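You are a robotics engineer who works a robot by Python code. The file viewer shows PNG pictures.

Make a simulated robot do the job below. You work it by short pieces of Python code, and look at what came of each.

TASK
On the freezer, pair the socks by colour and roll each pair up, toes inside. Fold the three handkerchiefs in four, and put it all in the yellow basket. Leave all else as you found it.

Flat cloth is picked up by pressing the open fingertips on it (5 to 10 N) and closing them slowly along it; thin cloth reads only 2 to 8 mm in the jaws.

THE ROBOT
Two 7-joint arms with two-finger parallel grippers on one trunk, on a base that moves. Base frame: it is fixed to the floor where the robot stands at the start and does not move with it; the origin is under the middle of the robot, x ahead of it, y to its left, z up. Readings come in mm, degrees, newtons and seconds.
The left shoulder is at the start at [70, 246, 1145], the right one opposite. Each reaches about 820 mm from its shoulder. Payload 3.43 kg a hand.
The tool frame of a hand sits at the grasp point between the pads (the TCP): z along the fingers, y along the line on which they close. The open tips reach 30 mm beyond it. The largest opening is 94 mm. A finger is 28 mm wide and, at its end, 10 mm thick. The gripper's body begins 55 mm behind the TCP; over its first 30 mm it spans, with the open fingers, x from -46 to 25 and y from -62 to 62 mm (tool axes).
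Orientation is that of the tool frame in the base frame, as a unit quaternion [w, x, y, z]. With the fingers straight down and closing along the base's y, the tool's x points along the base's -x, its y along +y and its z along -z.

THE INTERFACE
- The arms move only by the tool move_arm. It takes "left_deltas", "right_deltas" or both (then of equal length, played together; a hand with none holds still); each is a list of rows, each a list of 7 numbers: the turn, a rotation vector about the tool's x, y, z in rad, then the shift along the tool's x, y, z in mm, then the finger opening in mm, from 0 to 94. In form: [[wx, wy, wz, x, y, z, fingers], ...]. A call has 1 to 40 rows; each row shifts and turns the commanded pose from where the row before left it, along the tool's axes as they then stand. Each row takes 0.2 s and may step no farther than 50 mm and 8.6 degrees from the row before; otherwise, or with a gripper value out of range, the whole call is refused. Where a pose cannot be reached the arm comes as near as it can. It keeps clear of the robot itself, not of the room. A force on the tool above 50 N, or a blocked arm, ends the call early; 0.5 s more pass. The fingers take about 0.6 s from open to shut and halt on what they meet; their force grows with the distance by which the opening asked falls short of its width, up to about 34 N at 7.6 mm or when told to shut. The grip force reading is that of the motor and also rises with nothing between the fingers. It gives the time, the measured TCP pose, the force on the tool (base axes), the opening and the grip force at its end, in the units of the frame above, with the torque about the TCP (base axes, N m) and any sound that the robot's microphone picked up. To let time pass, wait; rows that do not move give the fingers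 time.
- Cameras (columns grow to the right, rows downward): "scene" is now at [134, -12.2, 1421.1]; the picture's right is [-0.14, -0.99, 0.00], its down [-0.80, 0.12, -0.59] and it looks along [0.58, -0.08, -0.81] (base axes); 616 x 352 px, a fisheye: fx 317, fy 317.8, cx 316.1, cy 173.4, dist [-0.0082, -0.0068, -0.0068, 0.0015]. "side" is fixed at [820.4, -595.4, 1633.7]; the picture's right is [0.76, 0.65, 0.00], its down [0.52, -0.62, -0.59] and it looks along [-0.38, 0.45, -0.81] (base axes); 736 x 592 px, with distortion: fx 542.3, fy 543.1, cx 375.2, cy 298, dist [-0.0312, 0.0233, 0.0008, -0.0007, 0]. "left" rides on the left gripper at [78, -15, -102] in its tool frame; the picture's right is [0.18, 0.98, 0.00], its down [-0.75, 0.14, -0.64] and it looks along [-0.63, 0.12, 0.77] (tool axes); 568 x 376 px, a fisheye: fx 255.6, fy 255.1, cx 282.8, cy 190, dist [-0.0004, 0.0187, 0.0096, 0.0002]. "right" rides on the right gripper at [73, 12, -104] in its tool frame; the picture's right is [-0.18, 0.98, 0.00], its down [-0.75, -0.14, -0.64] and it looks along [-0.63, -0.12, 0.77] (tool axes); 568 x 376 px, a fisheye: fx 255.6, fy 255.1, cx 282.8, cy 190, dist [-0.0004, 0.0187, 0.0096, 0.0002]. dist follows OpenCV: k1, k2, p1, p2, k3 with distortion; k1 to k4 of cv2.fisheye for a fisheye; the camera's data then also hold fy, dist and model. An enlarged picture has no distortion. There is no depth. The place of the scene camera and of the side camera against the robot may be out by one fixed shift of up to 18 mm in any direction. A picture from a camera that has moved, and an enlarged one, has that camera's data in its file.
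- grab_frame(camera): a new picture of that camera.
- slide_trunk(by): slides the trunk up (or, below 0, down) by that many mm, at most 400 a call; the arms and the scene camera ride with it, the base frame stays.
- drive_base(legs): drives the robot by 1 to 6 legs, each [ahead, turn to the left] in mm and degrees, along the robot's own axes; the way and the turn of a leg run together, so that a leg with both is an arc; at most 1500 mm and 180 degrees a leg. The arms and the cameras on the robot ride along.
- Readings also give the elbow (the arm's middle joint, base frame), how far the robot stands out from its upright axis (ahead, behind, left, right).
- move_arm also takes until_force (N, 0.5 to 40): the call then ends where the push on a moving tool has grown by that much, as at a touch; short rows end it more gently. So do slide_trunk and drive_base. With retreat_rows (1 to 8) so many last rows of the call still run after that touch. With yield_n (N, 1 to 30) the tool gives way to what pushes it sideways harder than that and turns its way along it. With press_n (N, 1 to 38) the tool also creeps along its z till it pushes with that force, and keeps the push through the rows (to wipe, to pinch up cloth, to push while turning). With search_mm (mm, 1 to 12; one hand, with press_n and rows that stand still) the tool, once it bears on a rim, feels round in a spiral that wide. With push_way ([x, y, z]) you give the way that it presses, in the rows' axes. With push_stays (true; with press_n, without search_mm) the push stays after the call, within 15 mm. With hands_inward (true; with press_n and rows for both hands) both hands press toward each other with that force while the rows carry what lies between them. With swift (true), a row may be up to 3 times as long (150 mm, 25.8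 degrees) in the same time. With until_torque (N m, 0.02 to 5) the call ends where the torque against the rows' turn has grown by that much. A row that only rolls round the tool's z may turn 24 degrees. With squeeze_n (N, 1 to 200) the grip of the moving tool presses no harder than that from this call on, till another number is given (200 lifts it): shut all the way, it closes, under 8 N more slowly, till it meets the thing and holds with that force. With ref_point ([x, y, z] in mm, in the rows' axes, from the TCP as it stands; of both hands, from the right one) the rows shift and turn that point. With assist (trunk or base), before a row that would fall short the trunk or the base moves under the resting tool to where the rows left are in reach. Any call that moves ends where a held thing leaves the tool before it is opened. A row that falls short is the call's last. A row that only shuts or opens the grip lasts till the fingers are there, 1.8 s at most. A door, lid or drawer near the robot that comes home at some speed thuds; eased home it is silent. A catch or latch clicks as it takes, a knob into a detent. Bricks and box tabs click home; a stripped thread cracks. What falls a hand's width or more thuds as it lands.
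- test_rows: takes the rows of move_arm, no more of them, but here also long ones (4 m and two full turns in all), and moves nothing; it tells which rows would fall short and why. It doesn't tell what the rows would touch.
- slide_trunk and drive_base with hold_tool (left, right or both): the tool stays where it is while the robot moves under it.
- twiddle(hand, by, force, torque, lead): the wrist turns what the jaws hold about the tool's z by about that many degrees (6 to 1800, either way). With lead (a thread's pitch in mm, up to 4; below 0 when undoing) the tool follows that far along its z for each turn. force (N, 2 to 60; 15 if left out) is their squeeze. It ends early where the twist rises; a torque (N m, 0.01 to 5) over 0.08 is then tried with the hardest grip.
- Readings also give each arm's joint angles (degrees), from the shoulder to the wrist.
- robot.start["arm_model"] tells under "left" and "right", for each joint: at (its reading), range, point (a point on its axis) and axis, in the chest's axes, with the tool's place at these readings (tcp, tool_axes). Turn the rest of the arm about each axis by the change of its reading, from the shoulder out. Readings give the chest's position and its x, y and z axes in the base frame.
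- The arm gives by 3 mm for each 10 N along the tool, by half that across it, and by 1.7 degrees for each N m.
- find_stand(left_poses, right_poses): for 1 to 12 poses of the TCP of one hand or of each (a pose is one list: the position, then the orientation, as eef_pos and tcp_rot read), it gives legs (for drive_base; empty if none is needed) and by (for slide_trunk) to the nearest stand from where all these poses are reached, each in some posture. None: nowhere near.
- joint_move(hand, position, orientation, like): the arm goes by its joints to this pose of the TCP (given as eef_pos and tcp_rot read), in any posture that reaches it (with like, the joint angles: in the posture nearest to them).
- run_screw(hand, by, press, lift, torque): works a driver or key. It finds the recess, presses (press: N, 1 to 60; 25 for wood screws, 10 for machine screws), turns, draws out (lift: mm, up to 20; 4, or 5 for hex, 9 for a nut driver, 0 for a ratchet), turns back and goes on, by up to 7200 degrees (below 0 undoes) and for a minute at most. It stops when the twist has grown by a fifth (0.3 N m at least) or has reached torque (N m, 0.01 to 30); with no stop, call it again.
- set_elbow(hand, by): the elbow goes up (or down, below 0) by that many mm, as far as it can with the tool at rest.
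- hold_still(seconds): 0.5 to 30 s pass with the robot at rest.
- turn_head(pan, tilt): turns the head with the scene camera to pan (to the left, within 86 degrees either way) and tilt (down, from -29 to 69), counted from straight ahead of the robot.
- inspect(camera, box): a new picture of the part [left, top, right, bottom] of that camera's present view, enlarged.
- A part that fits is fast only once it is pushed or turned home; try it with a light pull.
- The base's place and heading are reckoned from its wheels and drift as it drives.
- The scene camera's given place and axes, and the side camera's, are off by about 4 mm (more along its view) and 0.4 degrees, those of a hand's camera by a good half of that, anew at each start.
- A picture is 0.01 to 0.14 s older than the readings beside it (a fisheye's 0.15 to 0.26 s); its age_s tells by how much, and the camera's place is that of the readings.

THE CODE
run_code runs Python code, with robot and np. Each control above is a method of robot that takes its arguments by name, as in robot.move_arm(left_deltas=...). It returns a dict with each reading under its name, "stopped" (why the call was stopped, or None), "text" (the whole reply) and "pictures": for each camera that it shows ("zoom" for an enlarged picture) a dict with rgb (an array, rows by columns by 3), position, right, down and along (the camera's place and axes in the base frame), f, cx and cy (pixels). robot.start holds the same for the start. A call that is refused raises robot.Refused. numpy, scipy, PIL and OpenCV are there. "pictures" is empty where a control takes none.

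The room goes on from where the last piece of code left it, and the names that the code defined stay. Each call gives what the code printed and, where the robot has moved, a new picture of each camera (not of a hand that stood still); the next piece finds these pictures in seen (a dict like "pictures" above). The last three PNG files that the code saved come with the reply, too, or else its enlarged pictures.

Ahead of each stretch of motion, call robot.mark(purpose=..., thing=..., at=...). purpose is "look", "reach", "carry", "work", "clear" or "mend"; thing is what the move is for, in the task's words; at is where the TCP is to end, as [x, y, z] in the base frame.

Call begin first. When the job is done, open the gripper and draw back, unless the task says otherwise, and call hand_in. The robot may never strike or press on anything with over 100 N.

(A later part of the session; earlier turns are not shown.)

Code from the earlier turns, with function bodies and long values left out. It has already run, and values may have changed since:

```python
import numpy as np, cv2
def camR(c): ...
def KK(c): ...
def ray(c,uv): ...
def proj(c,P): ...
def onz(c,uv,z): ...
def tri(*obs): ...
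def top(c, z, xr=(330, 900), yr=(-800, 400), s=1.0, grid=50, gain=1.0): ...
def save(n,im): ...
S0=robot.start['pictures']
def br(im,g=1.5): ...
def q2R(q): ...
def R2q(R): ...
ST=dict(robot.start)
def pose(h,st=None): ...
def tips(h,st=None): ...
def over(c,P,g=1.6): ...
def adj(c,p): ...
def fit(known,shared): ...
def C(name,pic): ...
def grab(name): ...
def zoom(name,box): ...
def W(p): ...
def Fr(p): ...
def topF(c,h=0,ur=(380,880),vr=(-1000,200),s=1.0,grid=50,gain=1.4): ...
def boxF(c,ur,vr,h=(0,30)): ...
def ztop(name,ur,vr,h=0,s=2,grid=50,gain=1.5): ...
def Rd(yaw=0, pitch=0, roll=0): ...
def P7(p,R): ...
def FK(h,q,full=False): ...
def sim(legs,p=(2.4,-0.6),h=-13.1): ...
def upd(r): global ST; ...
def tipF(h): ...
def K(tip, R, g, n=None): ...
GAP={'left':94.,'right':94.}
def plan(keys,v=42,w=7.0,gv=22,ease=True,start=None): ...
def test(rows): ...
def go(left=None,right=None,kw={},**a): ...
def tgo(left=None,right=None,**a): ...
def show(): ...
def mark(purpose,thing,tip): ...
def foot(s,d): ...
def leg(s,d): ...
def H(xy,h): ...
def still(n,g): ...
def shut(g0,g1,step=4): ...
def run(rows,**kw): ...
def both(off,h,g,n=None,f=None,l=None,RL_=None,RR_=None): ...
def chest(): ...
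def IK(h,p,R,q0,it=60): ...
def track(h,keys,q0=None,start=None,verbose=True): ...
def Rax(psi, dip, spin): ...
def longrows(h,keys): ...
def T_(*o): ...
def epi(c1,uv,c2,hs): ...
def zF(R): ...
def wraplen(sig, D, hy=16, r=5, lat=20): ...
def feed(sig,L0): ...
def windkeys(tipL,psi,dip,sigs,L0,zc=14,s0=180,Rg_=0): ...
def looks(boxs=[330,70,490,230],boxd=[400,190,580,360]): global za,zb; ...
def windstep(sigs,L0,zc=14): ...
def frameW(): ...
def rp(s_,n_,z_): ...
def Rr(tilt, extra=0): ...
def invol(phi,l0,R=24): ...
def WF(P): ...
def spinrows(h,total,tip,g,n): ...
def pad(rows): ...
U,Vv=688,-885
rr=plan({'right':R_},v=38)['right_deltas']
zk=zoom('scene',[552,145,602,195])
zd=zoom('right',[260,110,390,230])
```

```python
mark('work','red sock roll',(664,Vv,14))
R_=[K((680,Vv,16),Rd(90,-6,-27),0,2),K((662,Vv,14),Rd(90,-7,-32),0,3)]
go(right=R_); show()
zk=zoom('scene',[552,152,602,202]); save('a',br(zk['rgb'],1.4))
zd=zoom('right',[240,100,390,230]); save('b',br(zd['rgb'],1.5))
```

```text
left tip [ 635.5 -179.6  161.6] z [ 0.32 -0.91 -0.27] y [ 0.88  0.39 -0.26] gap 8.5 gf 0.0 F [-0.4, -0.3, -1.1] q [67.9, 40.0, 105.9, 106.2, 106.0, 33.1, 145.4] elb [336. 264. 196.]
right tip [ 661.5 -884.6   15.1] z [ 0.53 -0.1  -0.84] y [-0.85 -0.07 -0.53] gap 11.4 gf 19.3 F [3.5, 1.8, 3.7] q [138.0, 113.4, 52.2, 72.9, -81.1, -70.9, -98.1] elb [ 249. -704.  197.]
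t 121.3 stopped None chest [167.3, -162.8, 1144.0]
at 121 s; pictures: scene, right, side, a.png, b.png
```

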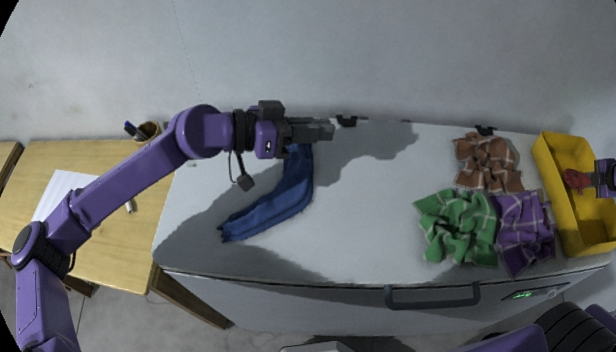

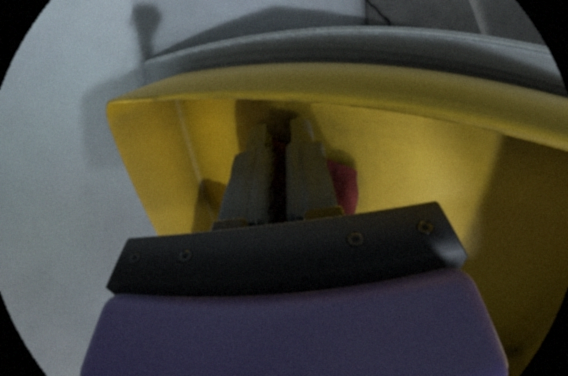

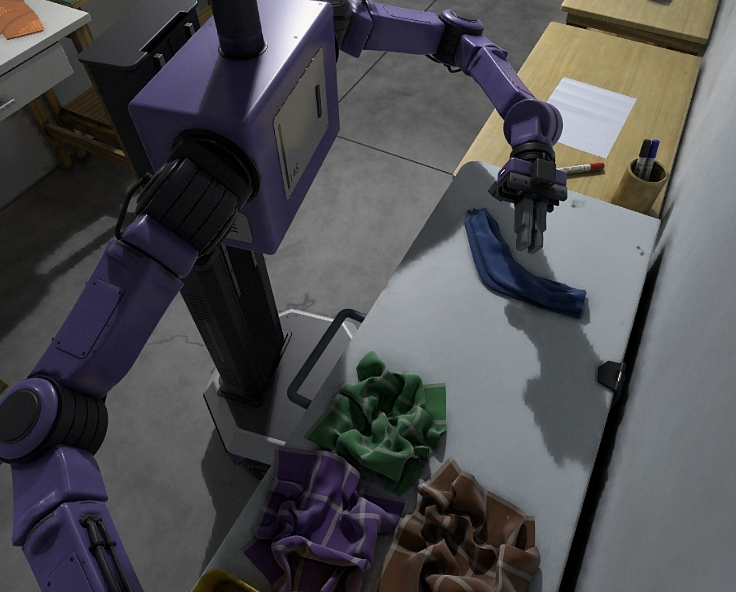

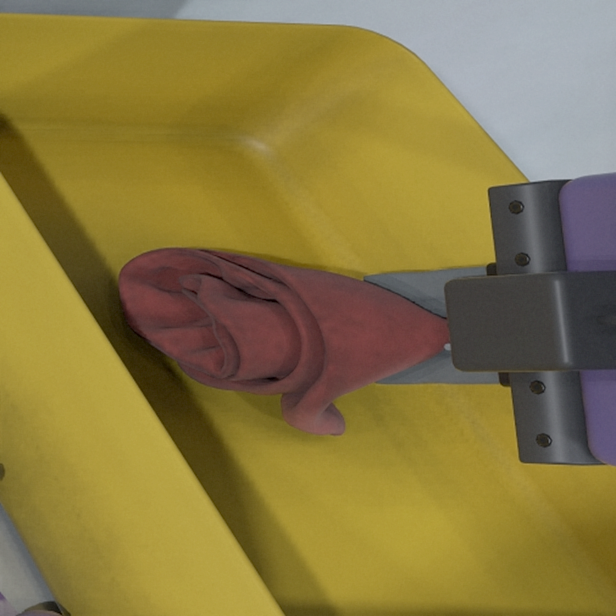

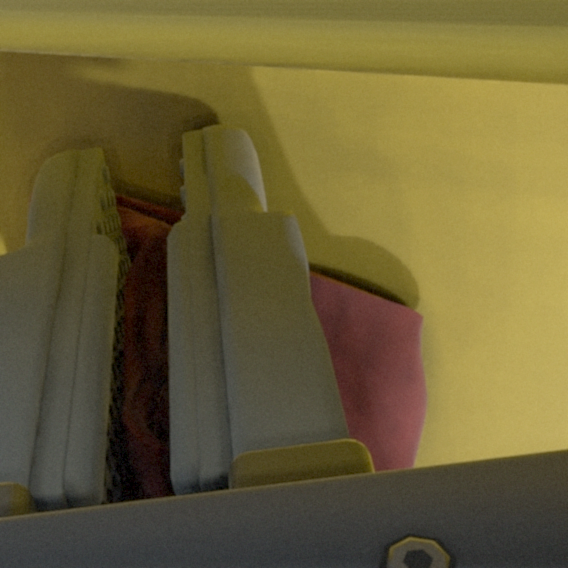

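```python
R_=[K((680,Vv,18),Rd(90,-7,-18),0,2),K((700,Vv,18),Rd(90,-8,-4),0,2)]
print(robot.test_rows(right_deltas=longrows('right',R_))['text'])
go(right=R_); 
mark('clear','red sock roll',(690,-860,130))
go(right=[K((700,Vv,18),Rd(90,-8,-4),36,4),K((698,Vv-8,50),Rd(90,-8,-5),40,2),K((690,Vv+5,110),Rd(90,-5,-8),40,2),K((690,-800,150),Rd(90,-2,-5),40)]); show()
zk=zoom('scene',[548,138,603,193]); save('a',br(zk['rgb'],1.4))
zd=zoom('right',[170,0,430,200]); save('b',br(zd['rgb'],1.5))
```

```text
every row is in reach
left tip [ 635.7 -180.2  161.6] z [ 0.32 -0.91 -0.27] y [ 0.88  0.39 -0.26] gap 8.5 gf 0.1 F [-0.5, -0.4, -1.1] q [67.9, 40.0, 105.9, 106.2, 106.0, 33.1, 145.4] elb [336. 264. 196.]
right tip [ 690.2 -800.1  149.5] z [ 0.09 -0.04 -1.  ] y [-1.   -0.01 -0.09] gap 39.9 gf 0.0 F [2.8, -0.7, 0.5] q [156.2, 77.3, 23.1, 60.3, -45.7, -108.2, -68.5] elb [ 352. -688.  337.]
t 132.1 stopped None chest [167.7, -163.5, 1143.9]
at 132 s; pictures: scene, right, side, a.png, b.png
```

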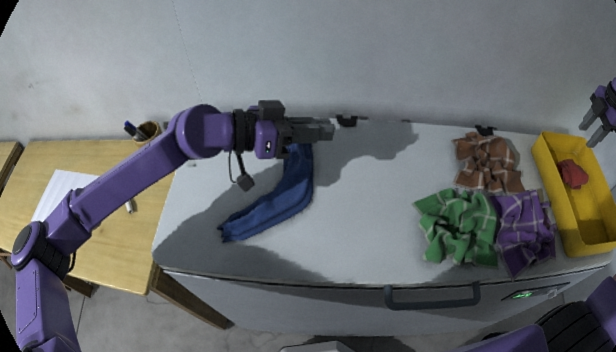

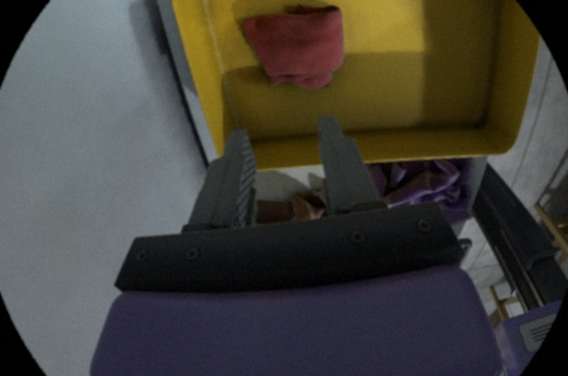

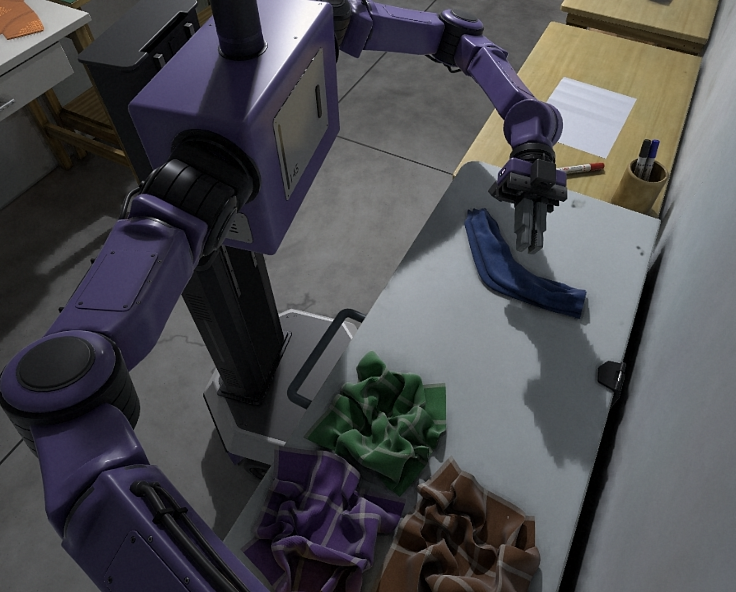

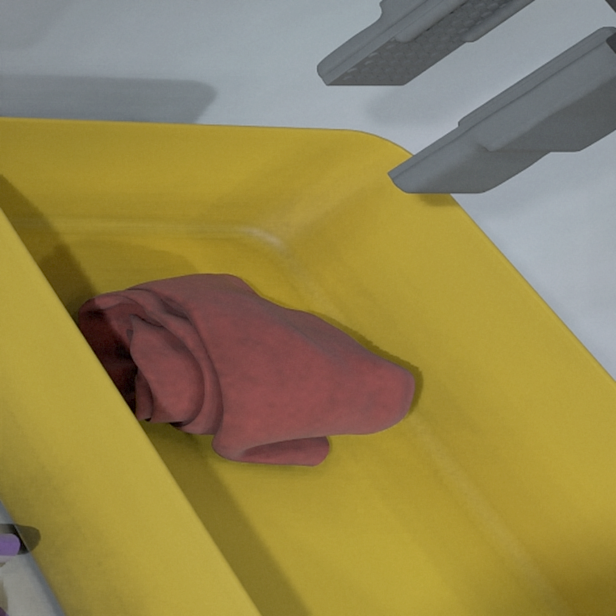

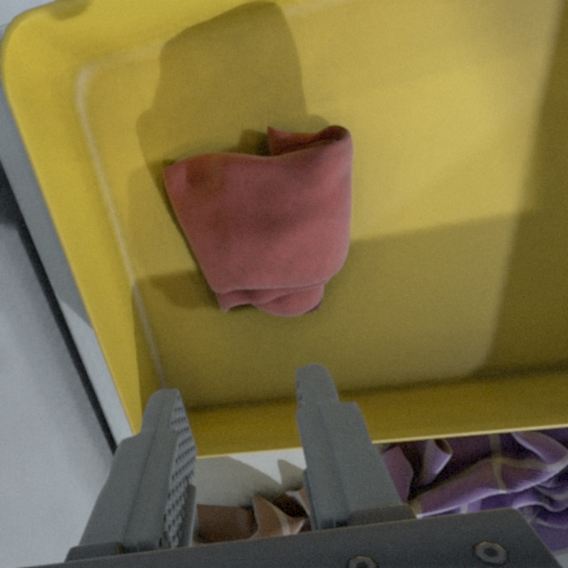

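```python
kw_=K((548,-40,170),Rax(-98,35,180),85)
q,e,el=IK('left',kw_['p'],kw_['R'],[87,45,94,105,-33,-67,-37]); print(q.round(),e,el.round())
mark('reach','toes of the blue socks',(548,-40,170))
r=upd(robot.joint_move(hand='left',position=[float(x) for x in kw_['p']],orientation=[float(x) for x in R2q(kw_['R'])],like=[float(x) for x in q])); show()
save('a',ztop('side',(470,790),(-200,60),h=15,s=2.5))
```

```text
[ 86.  56.  98. 104. -18. -83. -45.] 0.0006919690842091852 [287. 313. 269.]
left tip [548.3 -39.8 169.7] z [-0.11 -0.81 -0.57] y [ 0.99 -0.14 -0.  ] gap 8.5 gf 0.1 F [1.4, -1.2, 0.2] q [87.6, 55.7, 95.4, 103.6, -16.7, -82.0, -46.1] elb [287. 314. 275.]
right tip [ 690.1 -799.9  149.7] z [ 0.09 -0.04 -1.  ] y [-1.   -0.01 -0.09] gap 39.9 gf 0.1 F [3.5, -0.6, 0.3] q [155.9, 77.3, 23.1, 60.1, -45.6, -108.0, -68.7] elb [ 352. -688.  338.]
t 135.8 stopped None chest [167.5, -163.2, 1145.0]
at 136 s; pictures: scene, left, side, a.png
```

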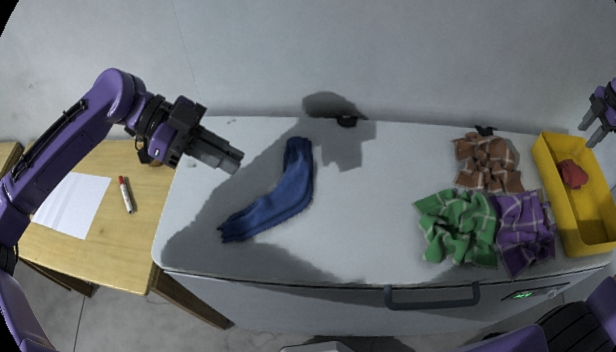

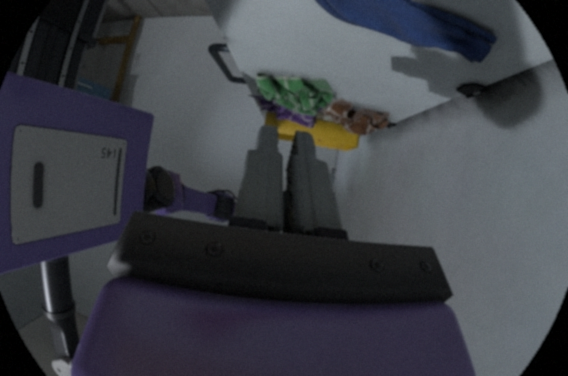

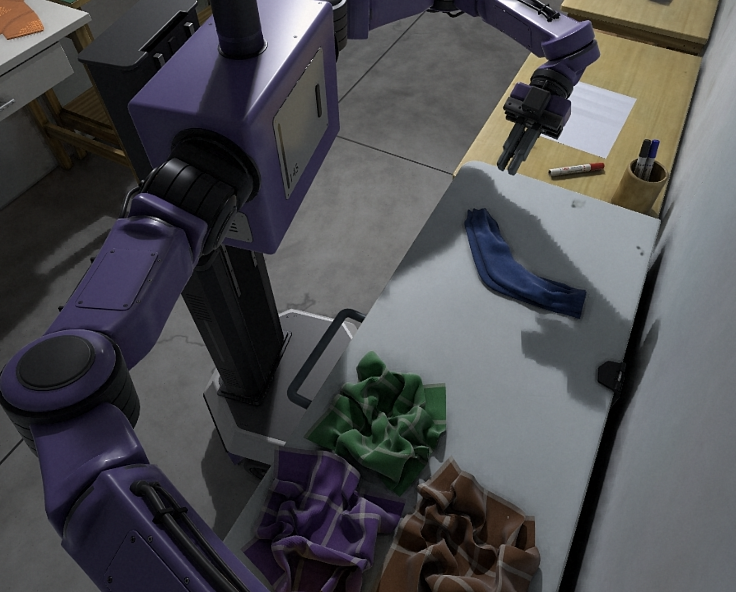

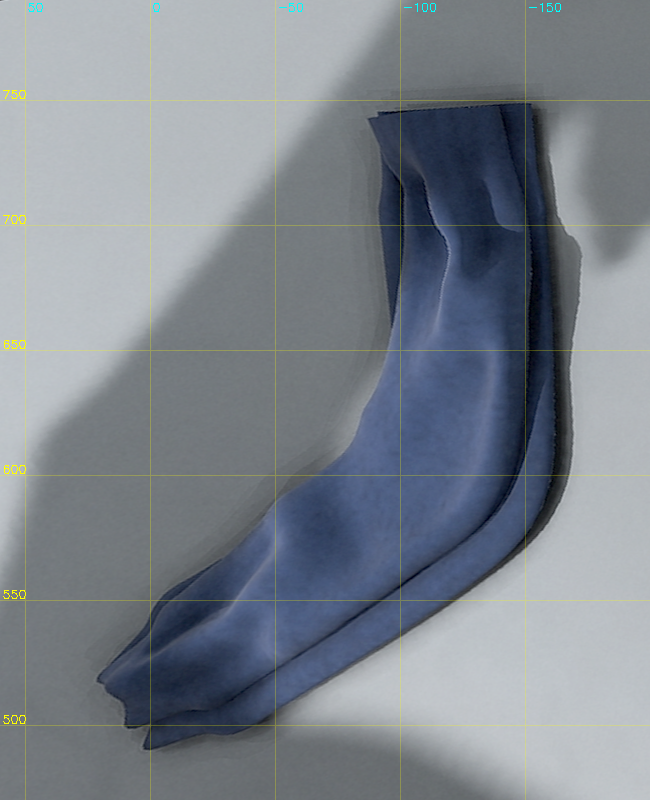

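```python
GAP['left']=8.5
R_=[K((700,-300,110),Rd(90),38),K((718,-130,55),Rd(90),38),K((718,-122,6),Rd(90),38,3)]
rows=plan({'right':R_}); t=robot.test_rows(**rows)['text']; print(t)
if 'every row' in t:
    mark('reach','blue socks',(718,-122,0))
    run(rows)
    r=run({'right_deltas':still(3,38)+shut(38,0)+still(1,0)},press_n=8,squeeze_n=200); show()
    if ST['right_finger_gap']>5.5:
        mark('work','blue socks',(605,-300,350))
        go(right=[K((712,-124,35),Rd(90),0,2),K((685,-140,100),Rd(93),0,2)]); show()
    looks([220,70,380,240],[440,190,640,360])
```

```text
every row is in reach
left tip [547.3 -39.7 170.2] z [-0.11 -0.81 -0.57] y [ 0.99 -0.14  0.  ] gap 8.5 gf 0.1 F [0.7, -0.8, 0.1] q [88.5, 55.7, 94.2, 103.6, -16.2, -81.6, -46.7] elb [287. 314. 278.]
right tip [ 720.3 -120.6    5.6] z [ 0.    0.01 -1.  ] y [-1.  0. -0.] gap 7.3 gf 18.8 F [3.8, -0.8, 8.3] q [105.6, 4.3, 50.8, 61.3, -33.1, -78.7, -12.1] elb [ 523. -368.  341.]
t 145.9 stopped None chest [166.5, -163.3, 1145.6]
left tip [548.4 -39.6 169.9] z [-0.11 -0.81 -0.57] y [ 0.99 -0.14 -0.  ] gap 8.5 gf 0.0 F [0.7, -0.5, -0.2] q [88.6, 55.7, 94.3, 103.5, -16.2, -81.7, -46.5] elb [287. 314. 277.]
right tip [ 685.8 -139.7   96.4] z [-0. -0. -1.] y [-1.   -0.05  0.  ] gap 7.3 gf 17.9 F [4.0, -0.5, -0.2] q [119.5, 11.5, 53.0, 76.4, -28.0, -85.0, -8.0] elb [ 505. -408.  406.]
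t 147.5 stopped None chest [167.7, -162.8, 1144.7]
at 148 s; pictures: scene, right, side, a.png, b.png
```

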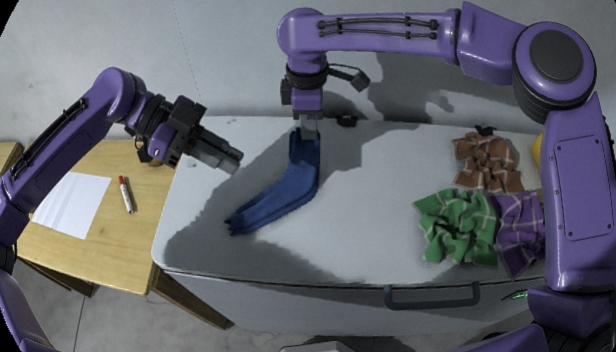

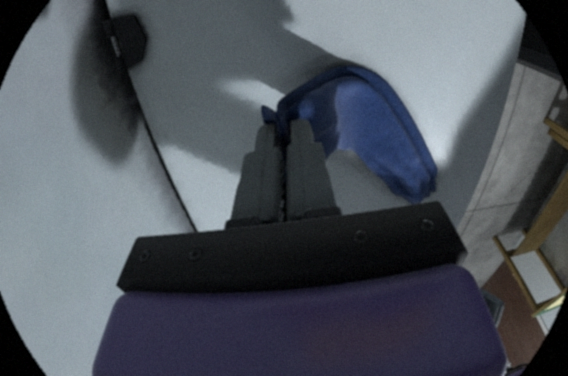

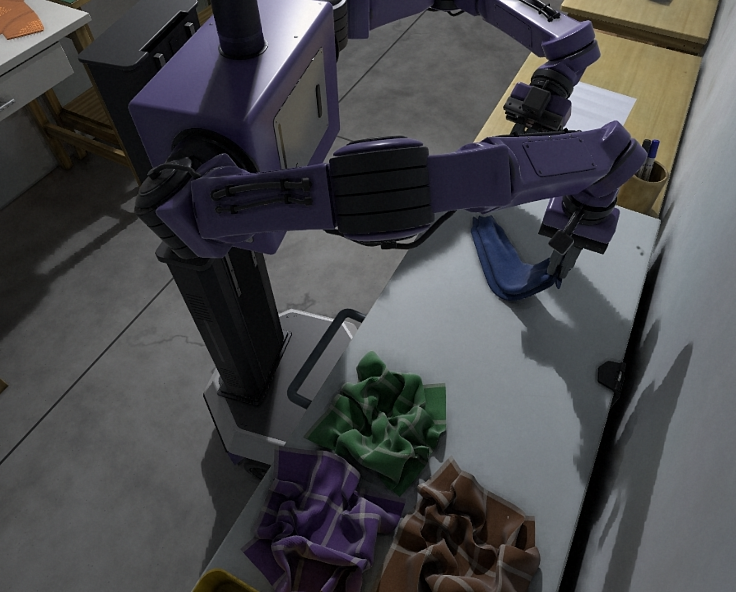

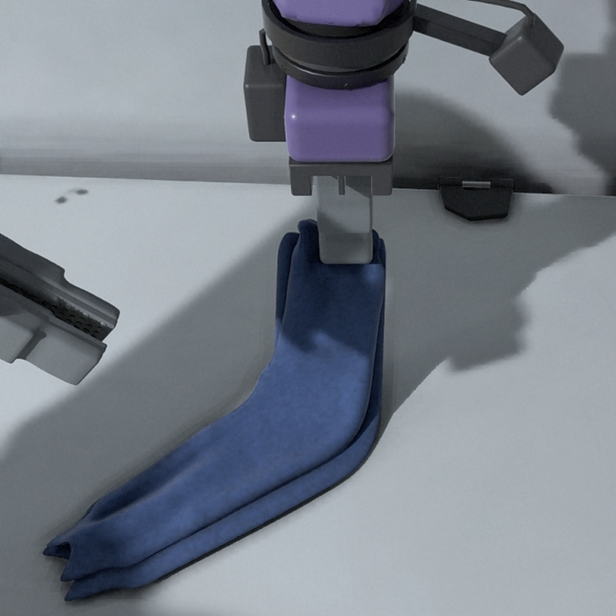

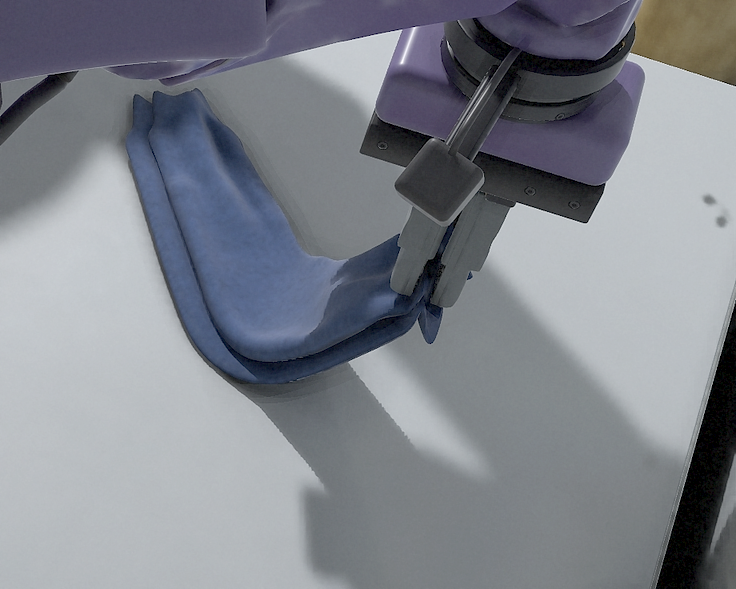

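```python
R_=[K((630,-200,195),Rd(102),0),K((605,-270,290),Rd(112),0),K((608,-318,350),Rd(120),0,4),K((608,-318,350),Rd(120),0,4)]
RLw0=Rax(-98,35,180)
L=[K((548,-40,170),RLw0,30),K((555,-60,168),RLw0,55),K((575,-135,165),RLw0,85),K((582,-165,163),RLw0,85)]
rows=plan({'left':L,'right':R_},v=35); t=robot.test_rows(**rows)['text']; print(t)
if 'every row' in t:
    run(rows); show()
    za=zoom('scene',[345,110,445,210]); save('a',br(za['rgb'],1.5))
    zb=zoom('side',[420,215,550,330]); save('b',br(zb['rgb'],1.9))
    zc=zoom('left',[210,90,360,240]); save('c',br(zc['rgb'],1.7))
```

```text
every row is in reach
left tip [ 581.4 -165.5  162.6] z [-0.12 -0.81 -0.58] y [ 0.99 -0.14 -0.  ] gap 84.5 gf 0.0 F [0.3, -0.5, -0.1] q [89.9, 35.1, 91.7, 96.0, -25.0, -68.7, -42.6] elb [368. 248. 280.]
right tip [ 609.3 -318.9  350.5] z [ 0.   -0.01 -1.  ] y [-0.87 -0.5   0.  ] gap 7.0 gf 17.9 F [4.9, -0.4, 0.0] q [152.5, 40.0, 56.4, 91.5, -0.6, -127.3, -21.7] elb [ 398. -564.  483.]
t 151.6 stopped None chest [167.7, -163.1, 1144.7]
at 152 s; pictures: scene, right, left, side, a.png, b.png, c.png
```

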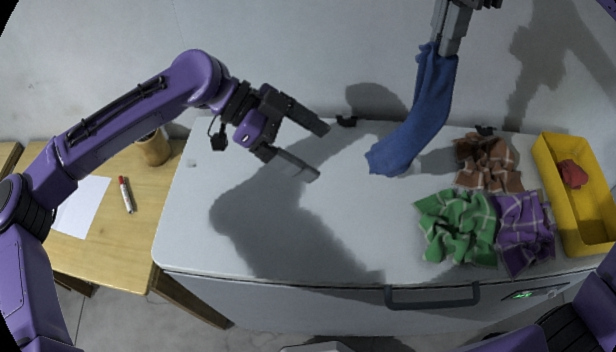

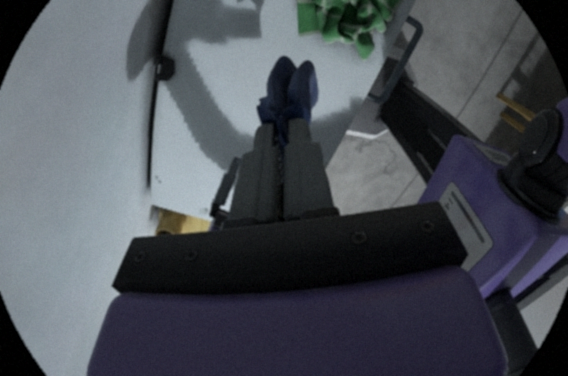

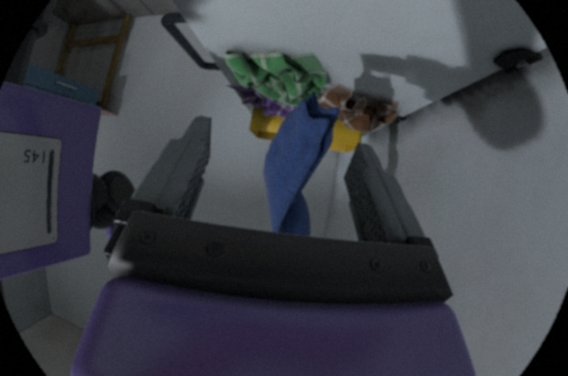

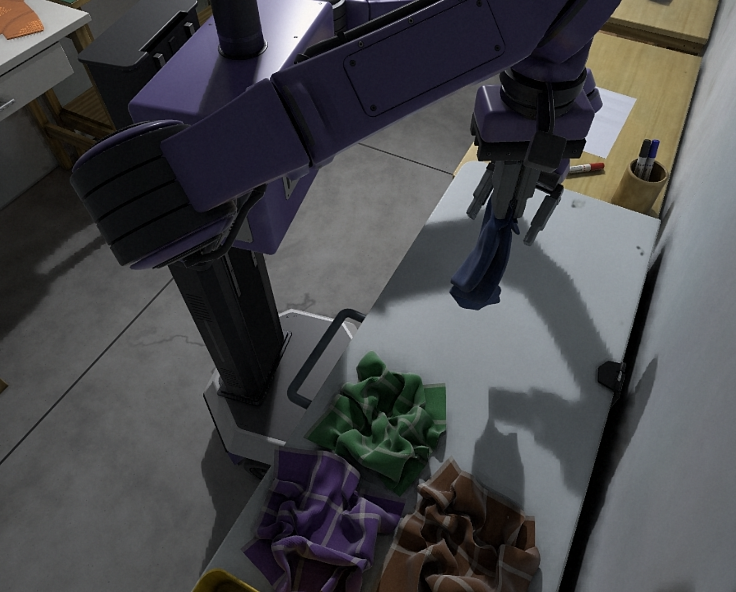

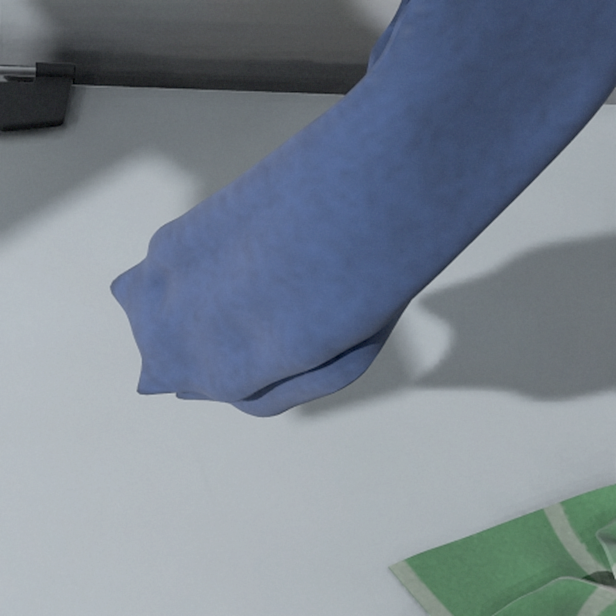

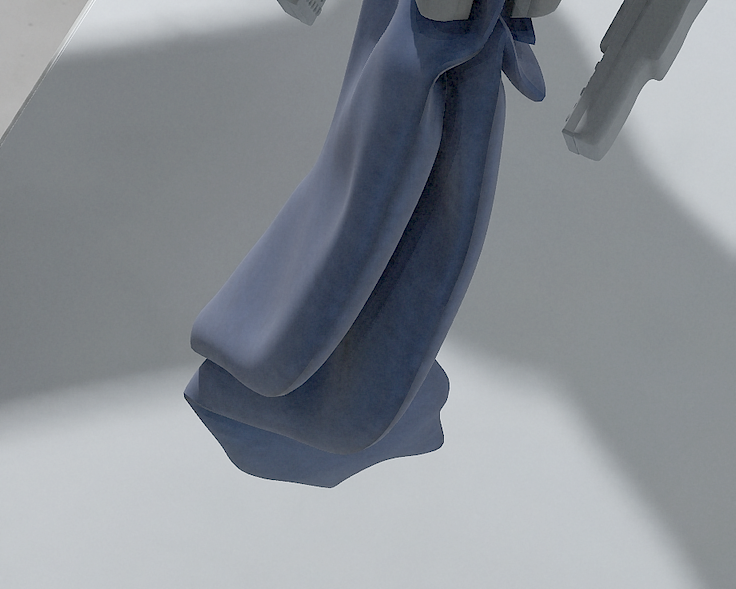

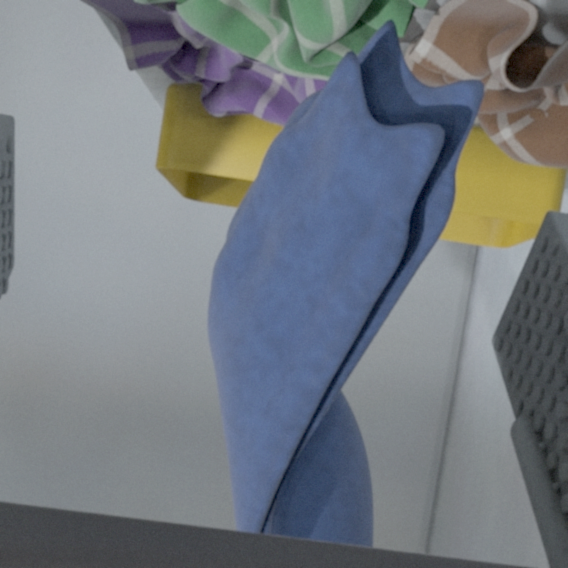

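```python
print('top heel tip');t1=T_((za,(138,393)),(zc,(350,54)))
print('top ankle tip');t2=T_((za,(111,287)),(zc,(440,128)))
print('bot heel tip');t3=T_((za,(177,397)),(zc,(390,22)),(zb,(332,487)))
print('bot ankle tip');t4=T_((zb,(443,445)),(zc,(482,85)))
print('bot ankle shoulder');t5=T_((zb,(449,380)),(zc,(456,190)))
print('top ankle shoulder');t6=T_((za,(152,240)),(zc,(410,235)))
print('bot heel shoulder');t7=T_((za,(270,416)),(zb,(240,468)))
print('top heel shoulder');t8=T_((za,(232,402)),(zc,(280,135)))
```

```text
top heel tip
[ 590.2 -248.1  105.3] [0.7, 0.7]
top ankle tip
[ 615.7 -238.4  123.4] [0.3, 0.3]
bot heel tip
[ 600.2 -264.7   89.5] [1.8, 1.3, 1.6]
bot ankle tip
[ 625.7 -251.4  107.8] [0.2, 0.2]
bot ankle shoulder
[ 622.5 -250.2  135.5] [1.0, 1.0]
top ankle shoulder
[ 613.2 -247.2  149.1] [0.0, 0.0]
bot heel shoulder
[ 577.5 -286.9  110.8] [1.4, 1.4]
top heel shoulder
[ 574.4 -272.2  123.6] [0.3, 0.3]
at 152 s; pictures: none, as the robot has not moved
```

```python
Rg=Rax(-122,28,180); tp=np.array([607,-256,135.])+17*zF(Rg)
L=[K(tp-65*zF(Rg),Rax(-113,31,180),85),K(tp-25*zF(Rg),Rg,80),K(tp,Rg,70,2)]
rows=plan({'left':L},v=35); t=robot.test_rows(**rows)['text']; print(t); track('left',L)
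if 'every row' in t:
    mark('reach','toes of the blue socks',tp)
    run(rows); go(left=[K(tp,Rg,25,3),K(tp,Rg,0,4),K(tp,Rg,0,1)]); show()
    looks([320,100,460,240],[400,200,560,340])
    zc=zoom('left',[200,60,370,240]); save('c',br(zc['rgb'],1.7))
```

```text
every row is in reach
left [ 629. -220.  158.] [ 86.  11.  95.  62. -10. -92. -53.] err 0.001 elb [425. 142. 263.]
left [ 611. -250.  139.] [  83.    3.   95.   53.   -5. -101.  -56.] err 0.0 elb [433.  99. 248.]
left [ 599. -269.  127.] [ 82.   2.  94.  55.  -8. -97. -57.] err 0.001 elb [433.  97. 242.]
left tip [ 599.1 -268.7  127.2] z [-0.47 -0.74 -0.47] y [ 0.85 -0.53  0.  ] gap 6.0 gf 31.6 F [0.5, -1.2, -0.1] q [82.0, 1.9, 94.5, 55.1, -7.7, -97.5, -56.8] elb [432.  95. 242.]
right tip [ 609.3 -319.   350.5] z [ 0.   -0.01 -1.  ] y [-0.87 -0.5   0.  ] gap 7.0 gf 17.5 F [4.3, -0.8, 0.1] q [152.5, 40.0, 56.4, 91.5, -0.7, -127.3, -21.7] elb [ 398. -564.  483.]
t 156.2 stopped None chest [167.6, -163.2, 1145.2]
at 156 s; pictures: scene, left, side, a.png, b.png, c.png
```

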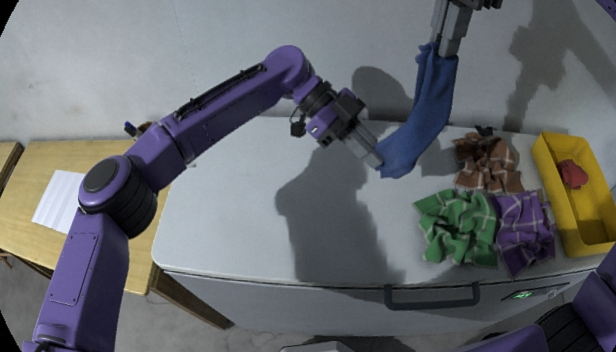

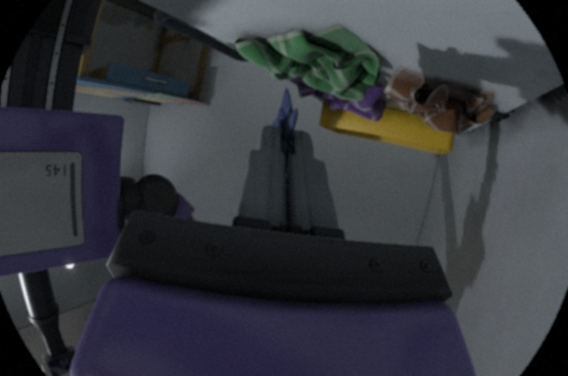

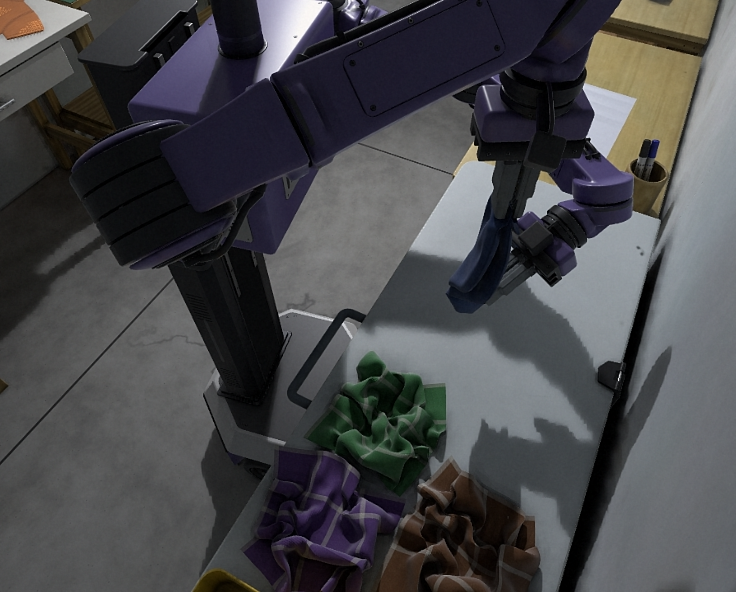

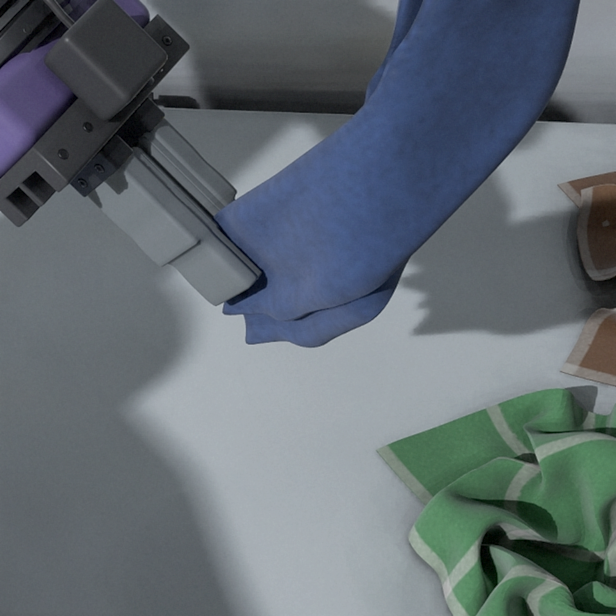

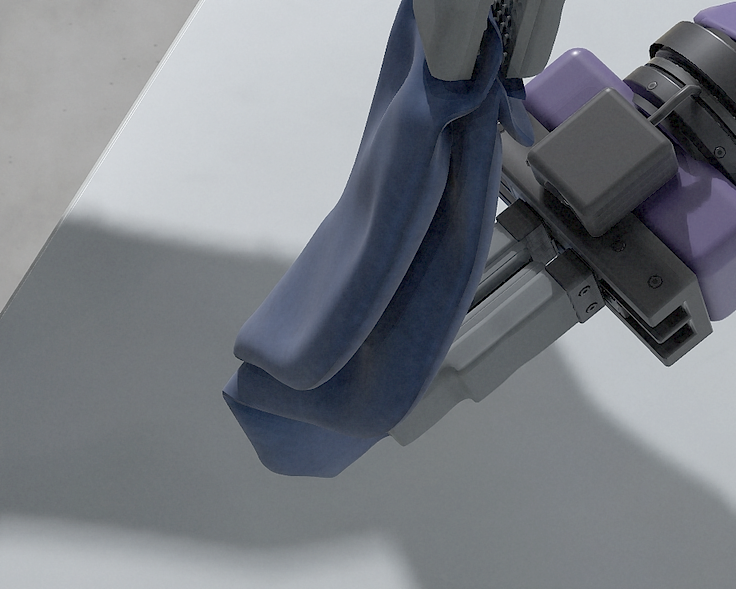

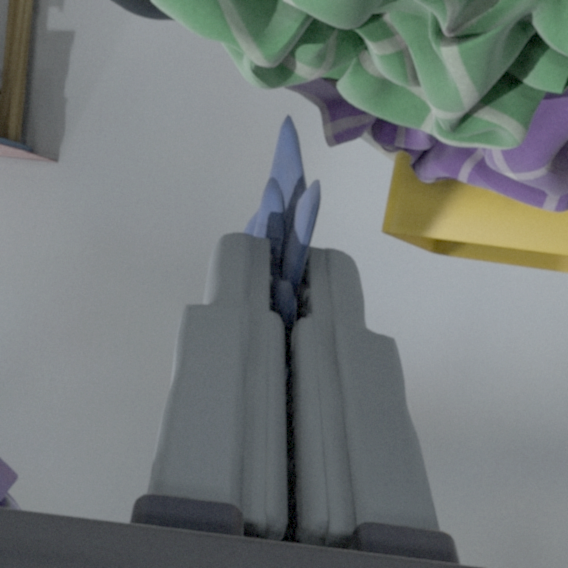

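```python
psi,dip=-70,16;tipL=np.array([603,-285,130.])
mark('work','blue socks',tipL)
L,R_=windkeys(tipL,psi,dip,[0,45,90,135,180],214,zc=24)
L2,R2=windkeys(tipL,psi,dip,[135,180],221,zc=24); R_[-2:]=R2
rows=plan({'left':L,'right':R_},w=8); t=robot.test_rows(**rows)['text']; print(t,len(rows['left_deltas']))
if 'every row' in t:
    run(rows); show(); looks()
```

```text
every row is in reach 31
left tip [ 603.1 -285.3  130.1] z [ 0.33 -0.9  -0.28] y [-0.94 -0.34  0.  ] gap 5.8 gf 30.7 F [-1.8, 0.4, 0.9] q [91.9, 25.2, 73.7, 107.1, 40.5, 1.3, 46.2] elb [397. 208. 281.]
right tip [ 635.7 -317.5  300.5] z [-0.1   0.26 -0.96] y [-0.94 -0.35  0.  ] gap 7.0 gf 18.2 F [5.7, -1.2, 1.4] q [144.4, 49.1, 56.2, 92.2, -5.5, -112.4, -25.3] elb [ 415. -597.  440.]
t 163.0 stopped None chest [167.5, -163.3, 1145.6]
at 164 s; pictures: scene, right, left, side, a.png, b.png
```

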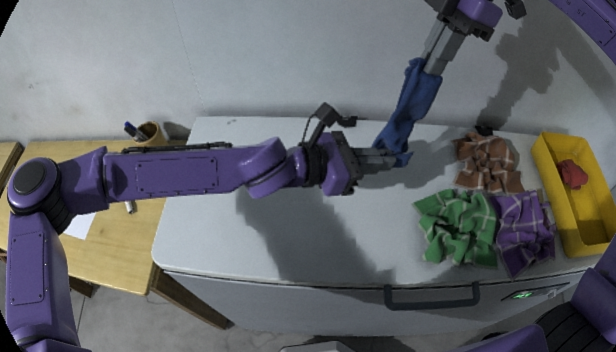

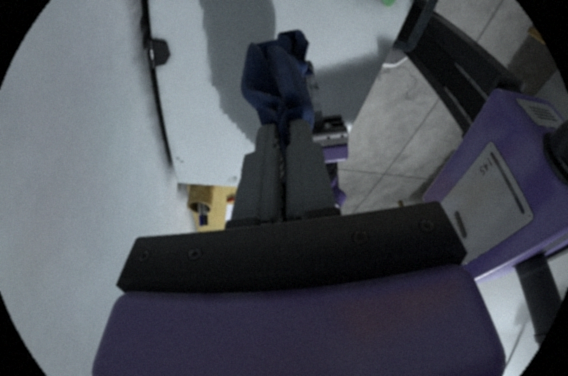

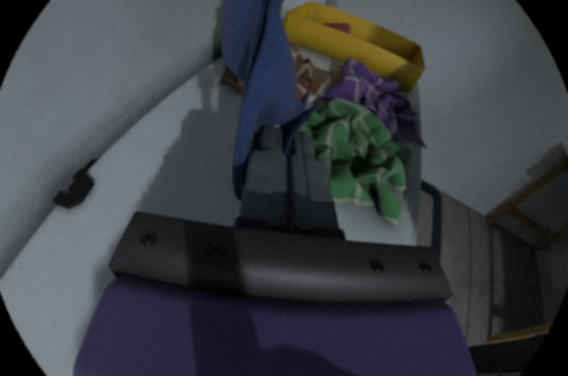

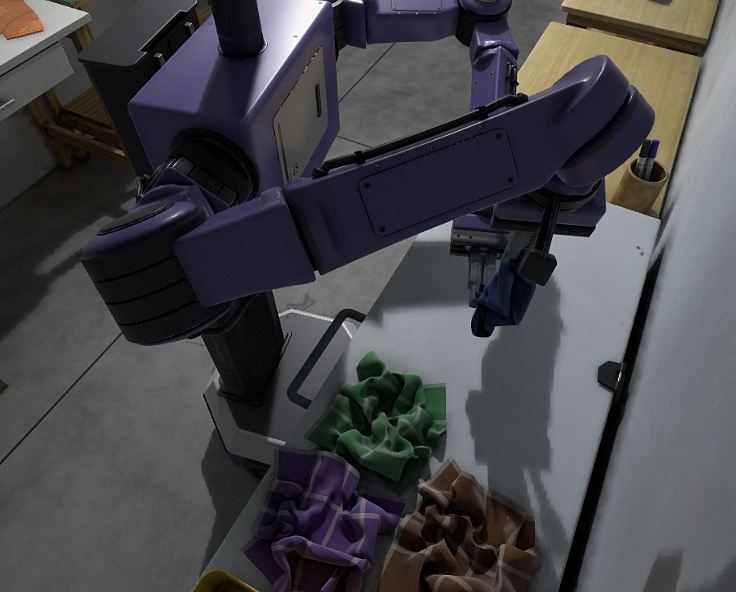

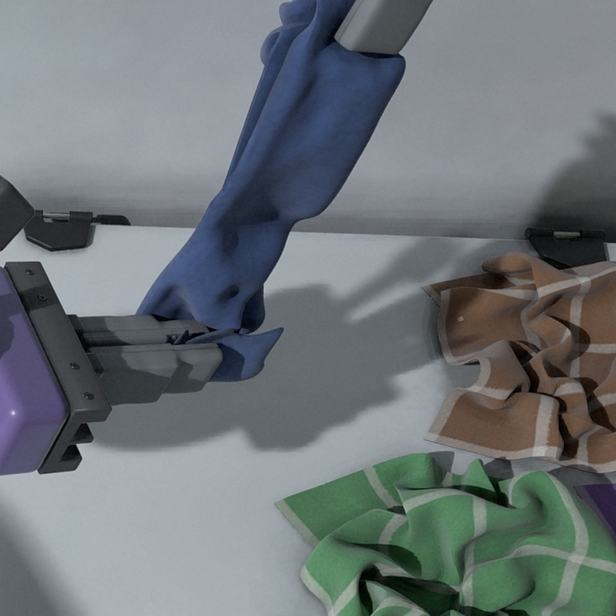

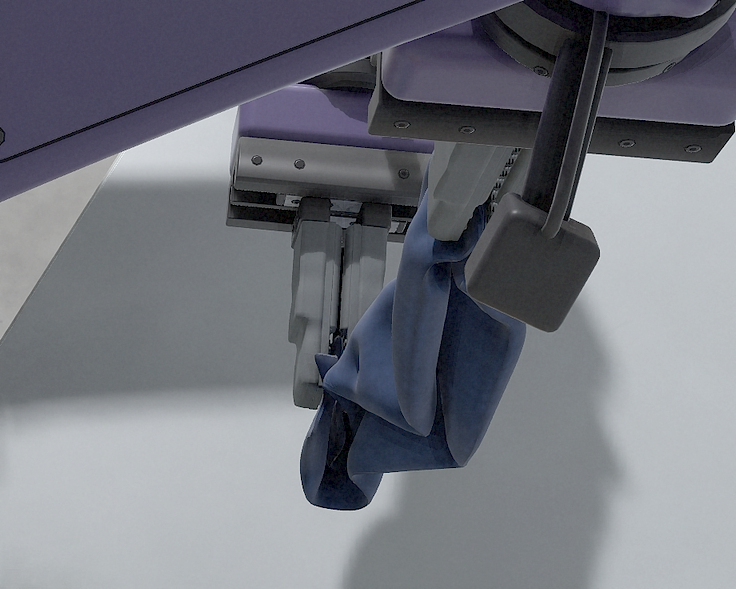

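```python
F0=np.array(ST['right_wrist_force'])
ten=windstep([225,270],232,zc=29)
if ten<2.5: ten=windstep([315,360],240 if ten<1.0 else 234,zc=31)
show(); looks()
```

```text
270 232 [-0.2  0.3 -0.5] [ 636. -316.  273.]
360 240 [-0.3  0.3 -1.2] [ 634. -310.  243.]
left tip [ 603.1 -284.5  130.1] z [ 0.33 -0.9  -0.27] y [ 0.94  0.34 -0.  ] gap 5.7 gf 30.4 F [-0.4, -0.5, 0.1] q [63.5, 26.3, 102.0, 107.1, 71.5, 26.2, 162.3] elb [368. 208. 165.]
right tip [ 633.5 -309.5  243.1] z [-0.09  0.26 -0.96] y [-0.94 -0.34  0.  ] gap 7.0 gf 17.4 F [5.4, -0.9, 0.2] q [140.8, 51.7, 54.7, 99.4, -14.7, -102.5, -28.0] elb [ 421. -605.  424.]
t 169.8 stopped None chest [167.5, -163.3, 1145.9]
at 171 s; pictures: scene, right, left, side, a.png, b.png
```

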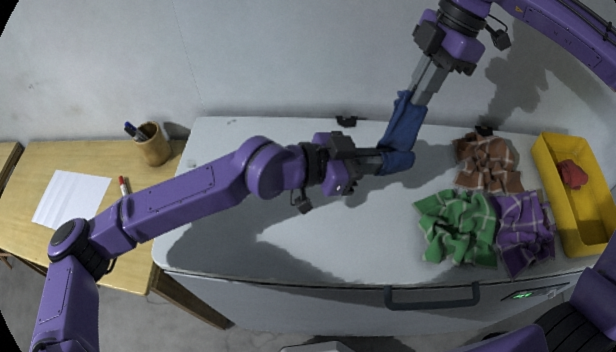

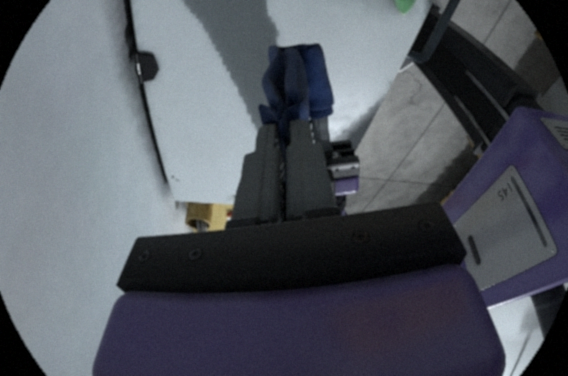

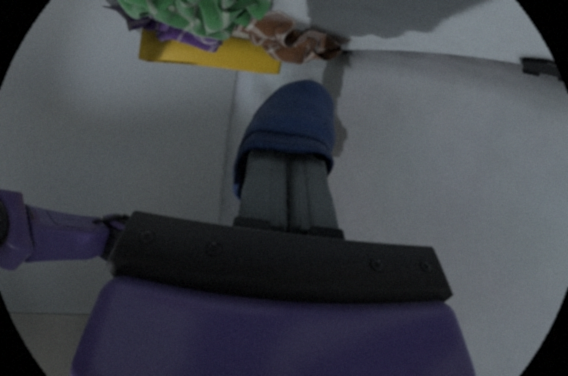

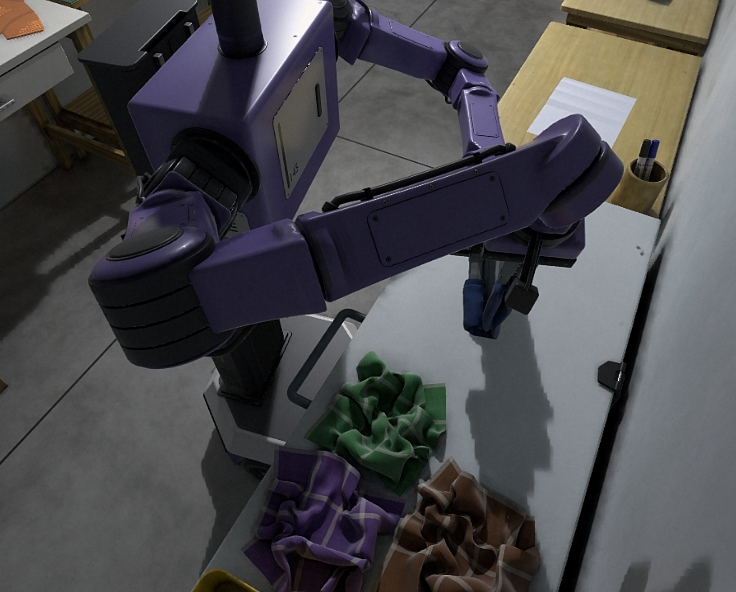

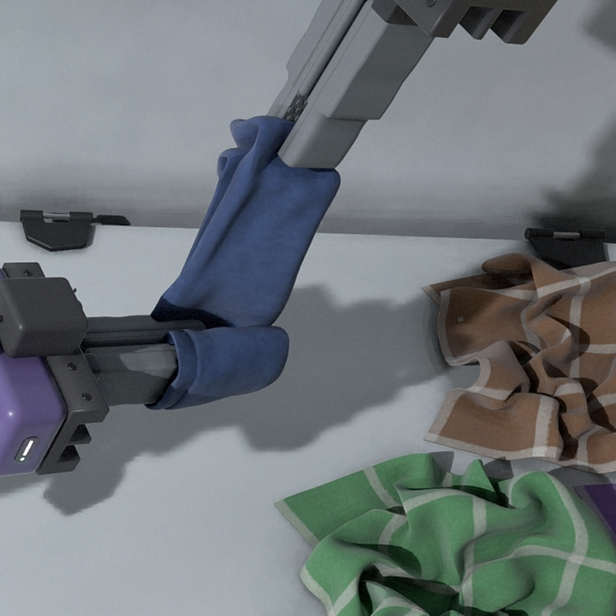

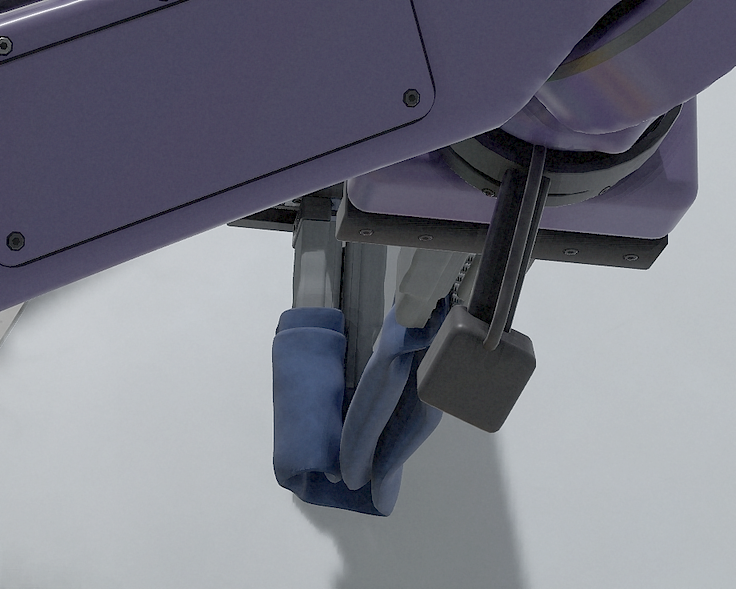

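```python
tip0=tipL.copy(); tip1=np.array([668,-268,135.])
Lk=[];Rk=[]
for f,p,t,sp in((0.2,25,5,0),(0.45,50,12,6),(0.7,75,20,15),(0.9,100,25,24),(1,118,27,30)):
    tipL=tip0+(tip1-tip0)*f
    Lk.append(K(tipL,Rax(psi,dip,180-sp),0,2));Rk.append(K(rp(*invol(p,116-0.42*sp,25),31),Rr(t),0))
RLw=Rax(psi,dip,150)
rows=plan({'left':Lk,'right':Rk}); t=robot.test_rows(**rows)['text']; print(t)
if 'every row' in t:
    mark('work','blue socks',Fr(Rk[-1]['p']+30*Rk[-1]['R'][:,2]))
    run(rows); show()
    mark('reach','blue sock roll',rp(0,-18,54))
    go(right=[K(rp(*invol(118,103,25),31),Rr(27),22,2),K(rp(-78,18,36),Rr(27),30,2),K(rp(-60,52,44),Rr(25),60),K(rp(-22,45,52),Rr(18),85)]); show(); looks([320,70,480,230],[430,200,610,370])
    zd=zoom('right',[200,40,400,220]); im=br(zd['rgb'],1.7).copy()
    for zz_,col in((30,(255,255,0)),(50,(0,255,0)),(70,(0,255,255))):
        P=[rp(22*np.cos(t),22*np.sin(t),zz_) for t in np.linspace(0,2*np.pi,40)]
        cv2.polylines(im,[proj(zd,W(P)).round().astype(np.int32)],True,col,1)
    save('c',im)
```

```text
every row is in reach
left tip [ 667.7 -268.3  132.9] z [ 0.32 -0.9  -0.28] y [ 0.77  0.42 -0.48] gap 5.5 gf 29.8 F [-4.0, -1.3, -4.9] q [63.2, 21.3, 107.8, 92.6, 89.8, 33.4, 166.9] elb [380. 185. 161.]
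right tip [ 615.4 -288.6  135.3] z [ 0.35  0.38 -0.85] y [-0.88 -0.18 -0.44] gap 7.3 gf 18.4 F [8.5, 1.7, 5.6] q [138.1, 71.9, 48.5, 133.8, -71.7, -64.6, -16.4] elb [ 383. -670.  349.]
t 176.2 stopped None chest [167.6, -163.3, 1144.6]
left tip [ 668.4 -268.3  134.9] z [ 0.33 -0.9  -0.28] y [ 0.77  0.42 -0.48] gap 5.8 gf 30.4 F [-0.3, 0.6, -1.5] q [63.1, 21.3, 107.9, 92.6, 89.8, 33.1, 167.0] elb [380. 185. 162.]
right tip [ 657.9 -306.1  169.9] z [ 0.19  0.35 -0.92] y [-0.92 -0.25 -0.29] gap 85.5 gf 0.1 F [5.0, 0.5, 0.9] q [136.4, 63.6, 52.9, 115.3, -46.8, -75.3, -31.0] elb [ 406. -646.  377.]
t 178.4 stopped None chest [167.3, -163.5, 1145.3]
at 179 s; pictures: scene, right, left, side, a.png, b.png, c.png
```

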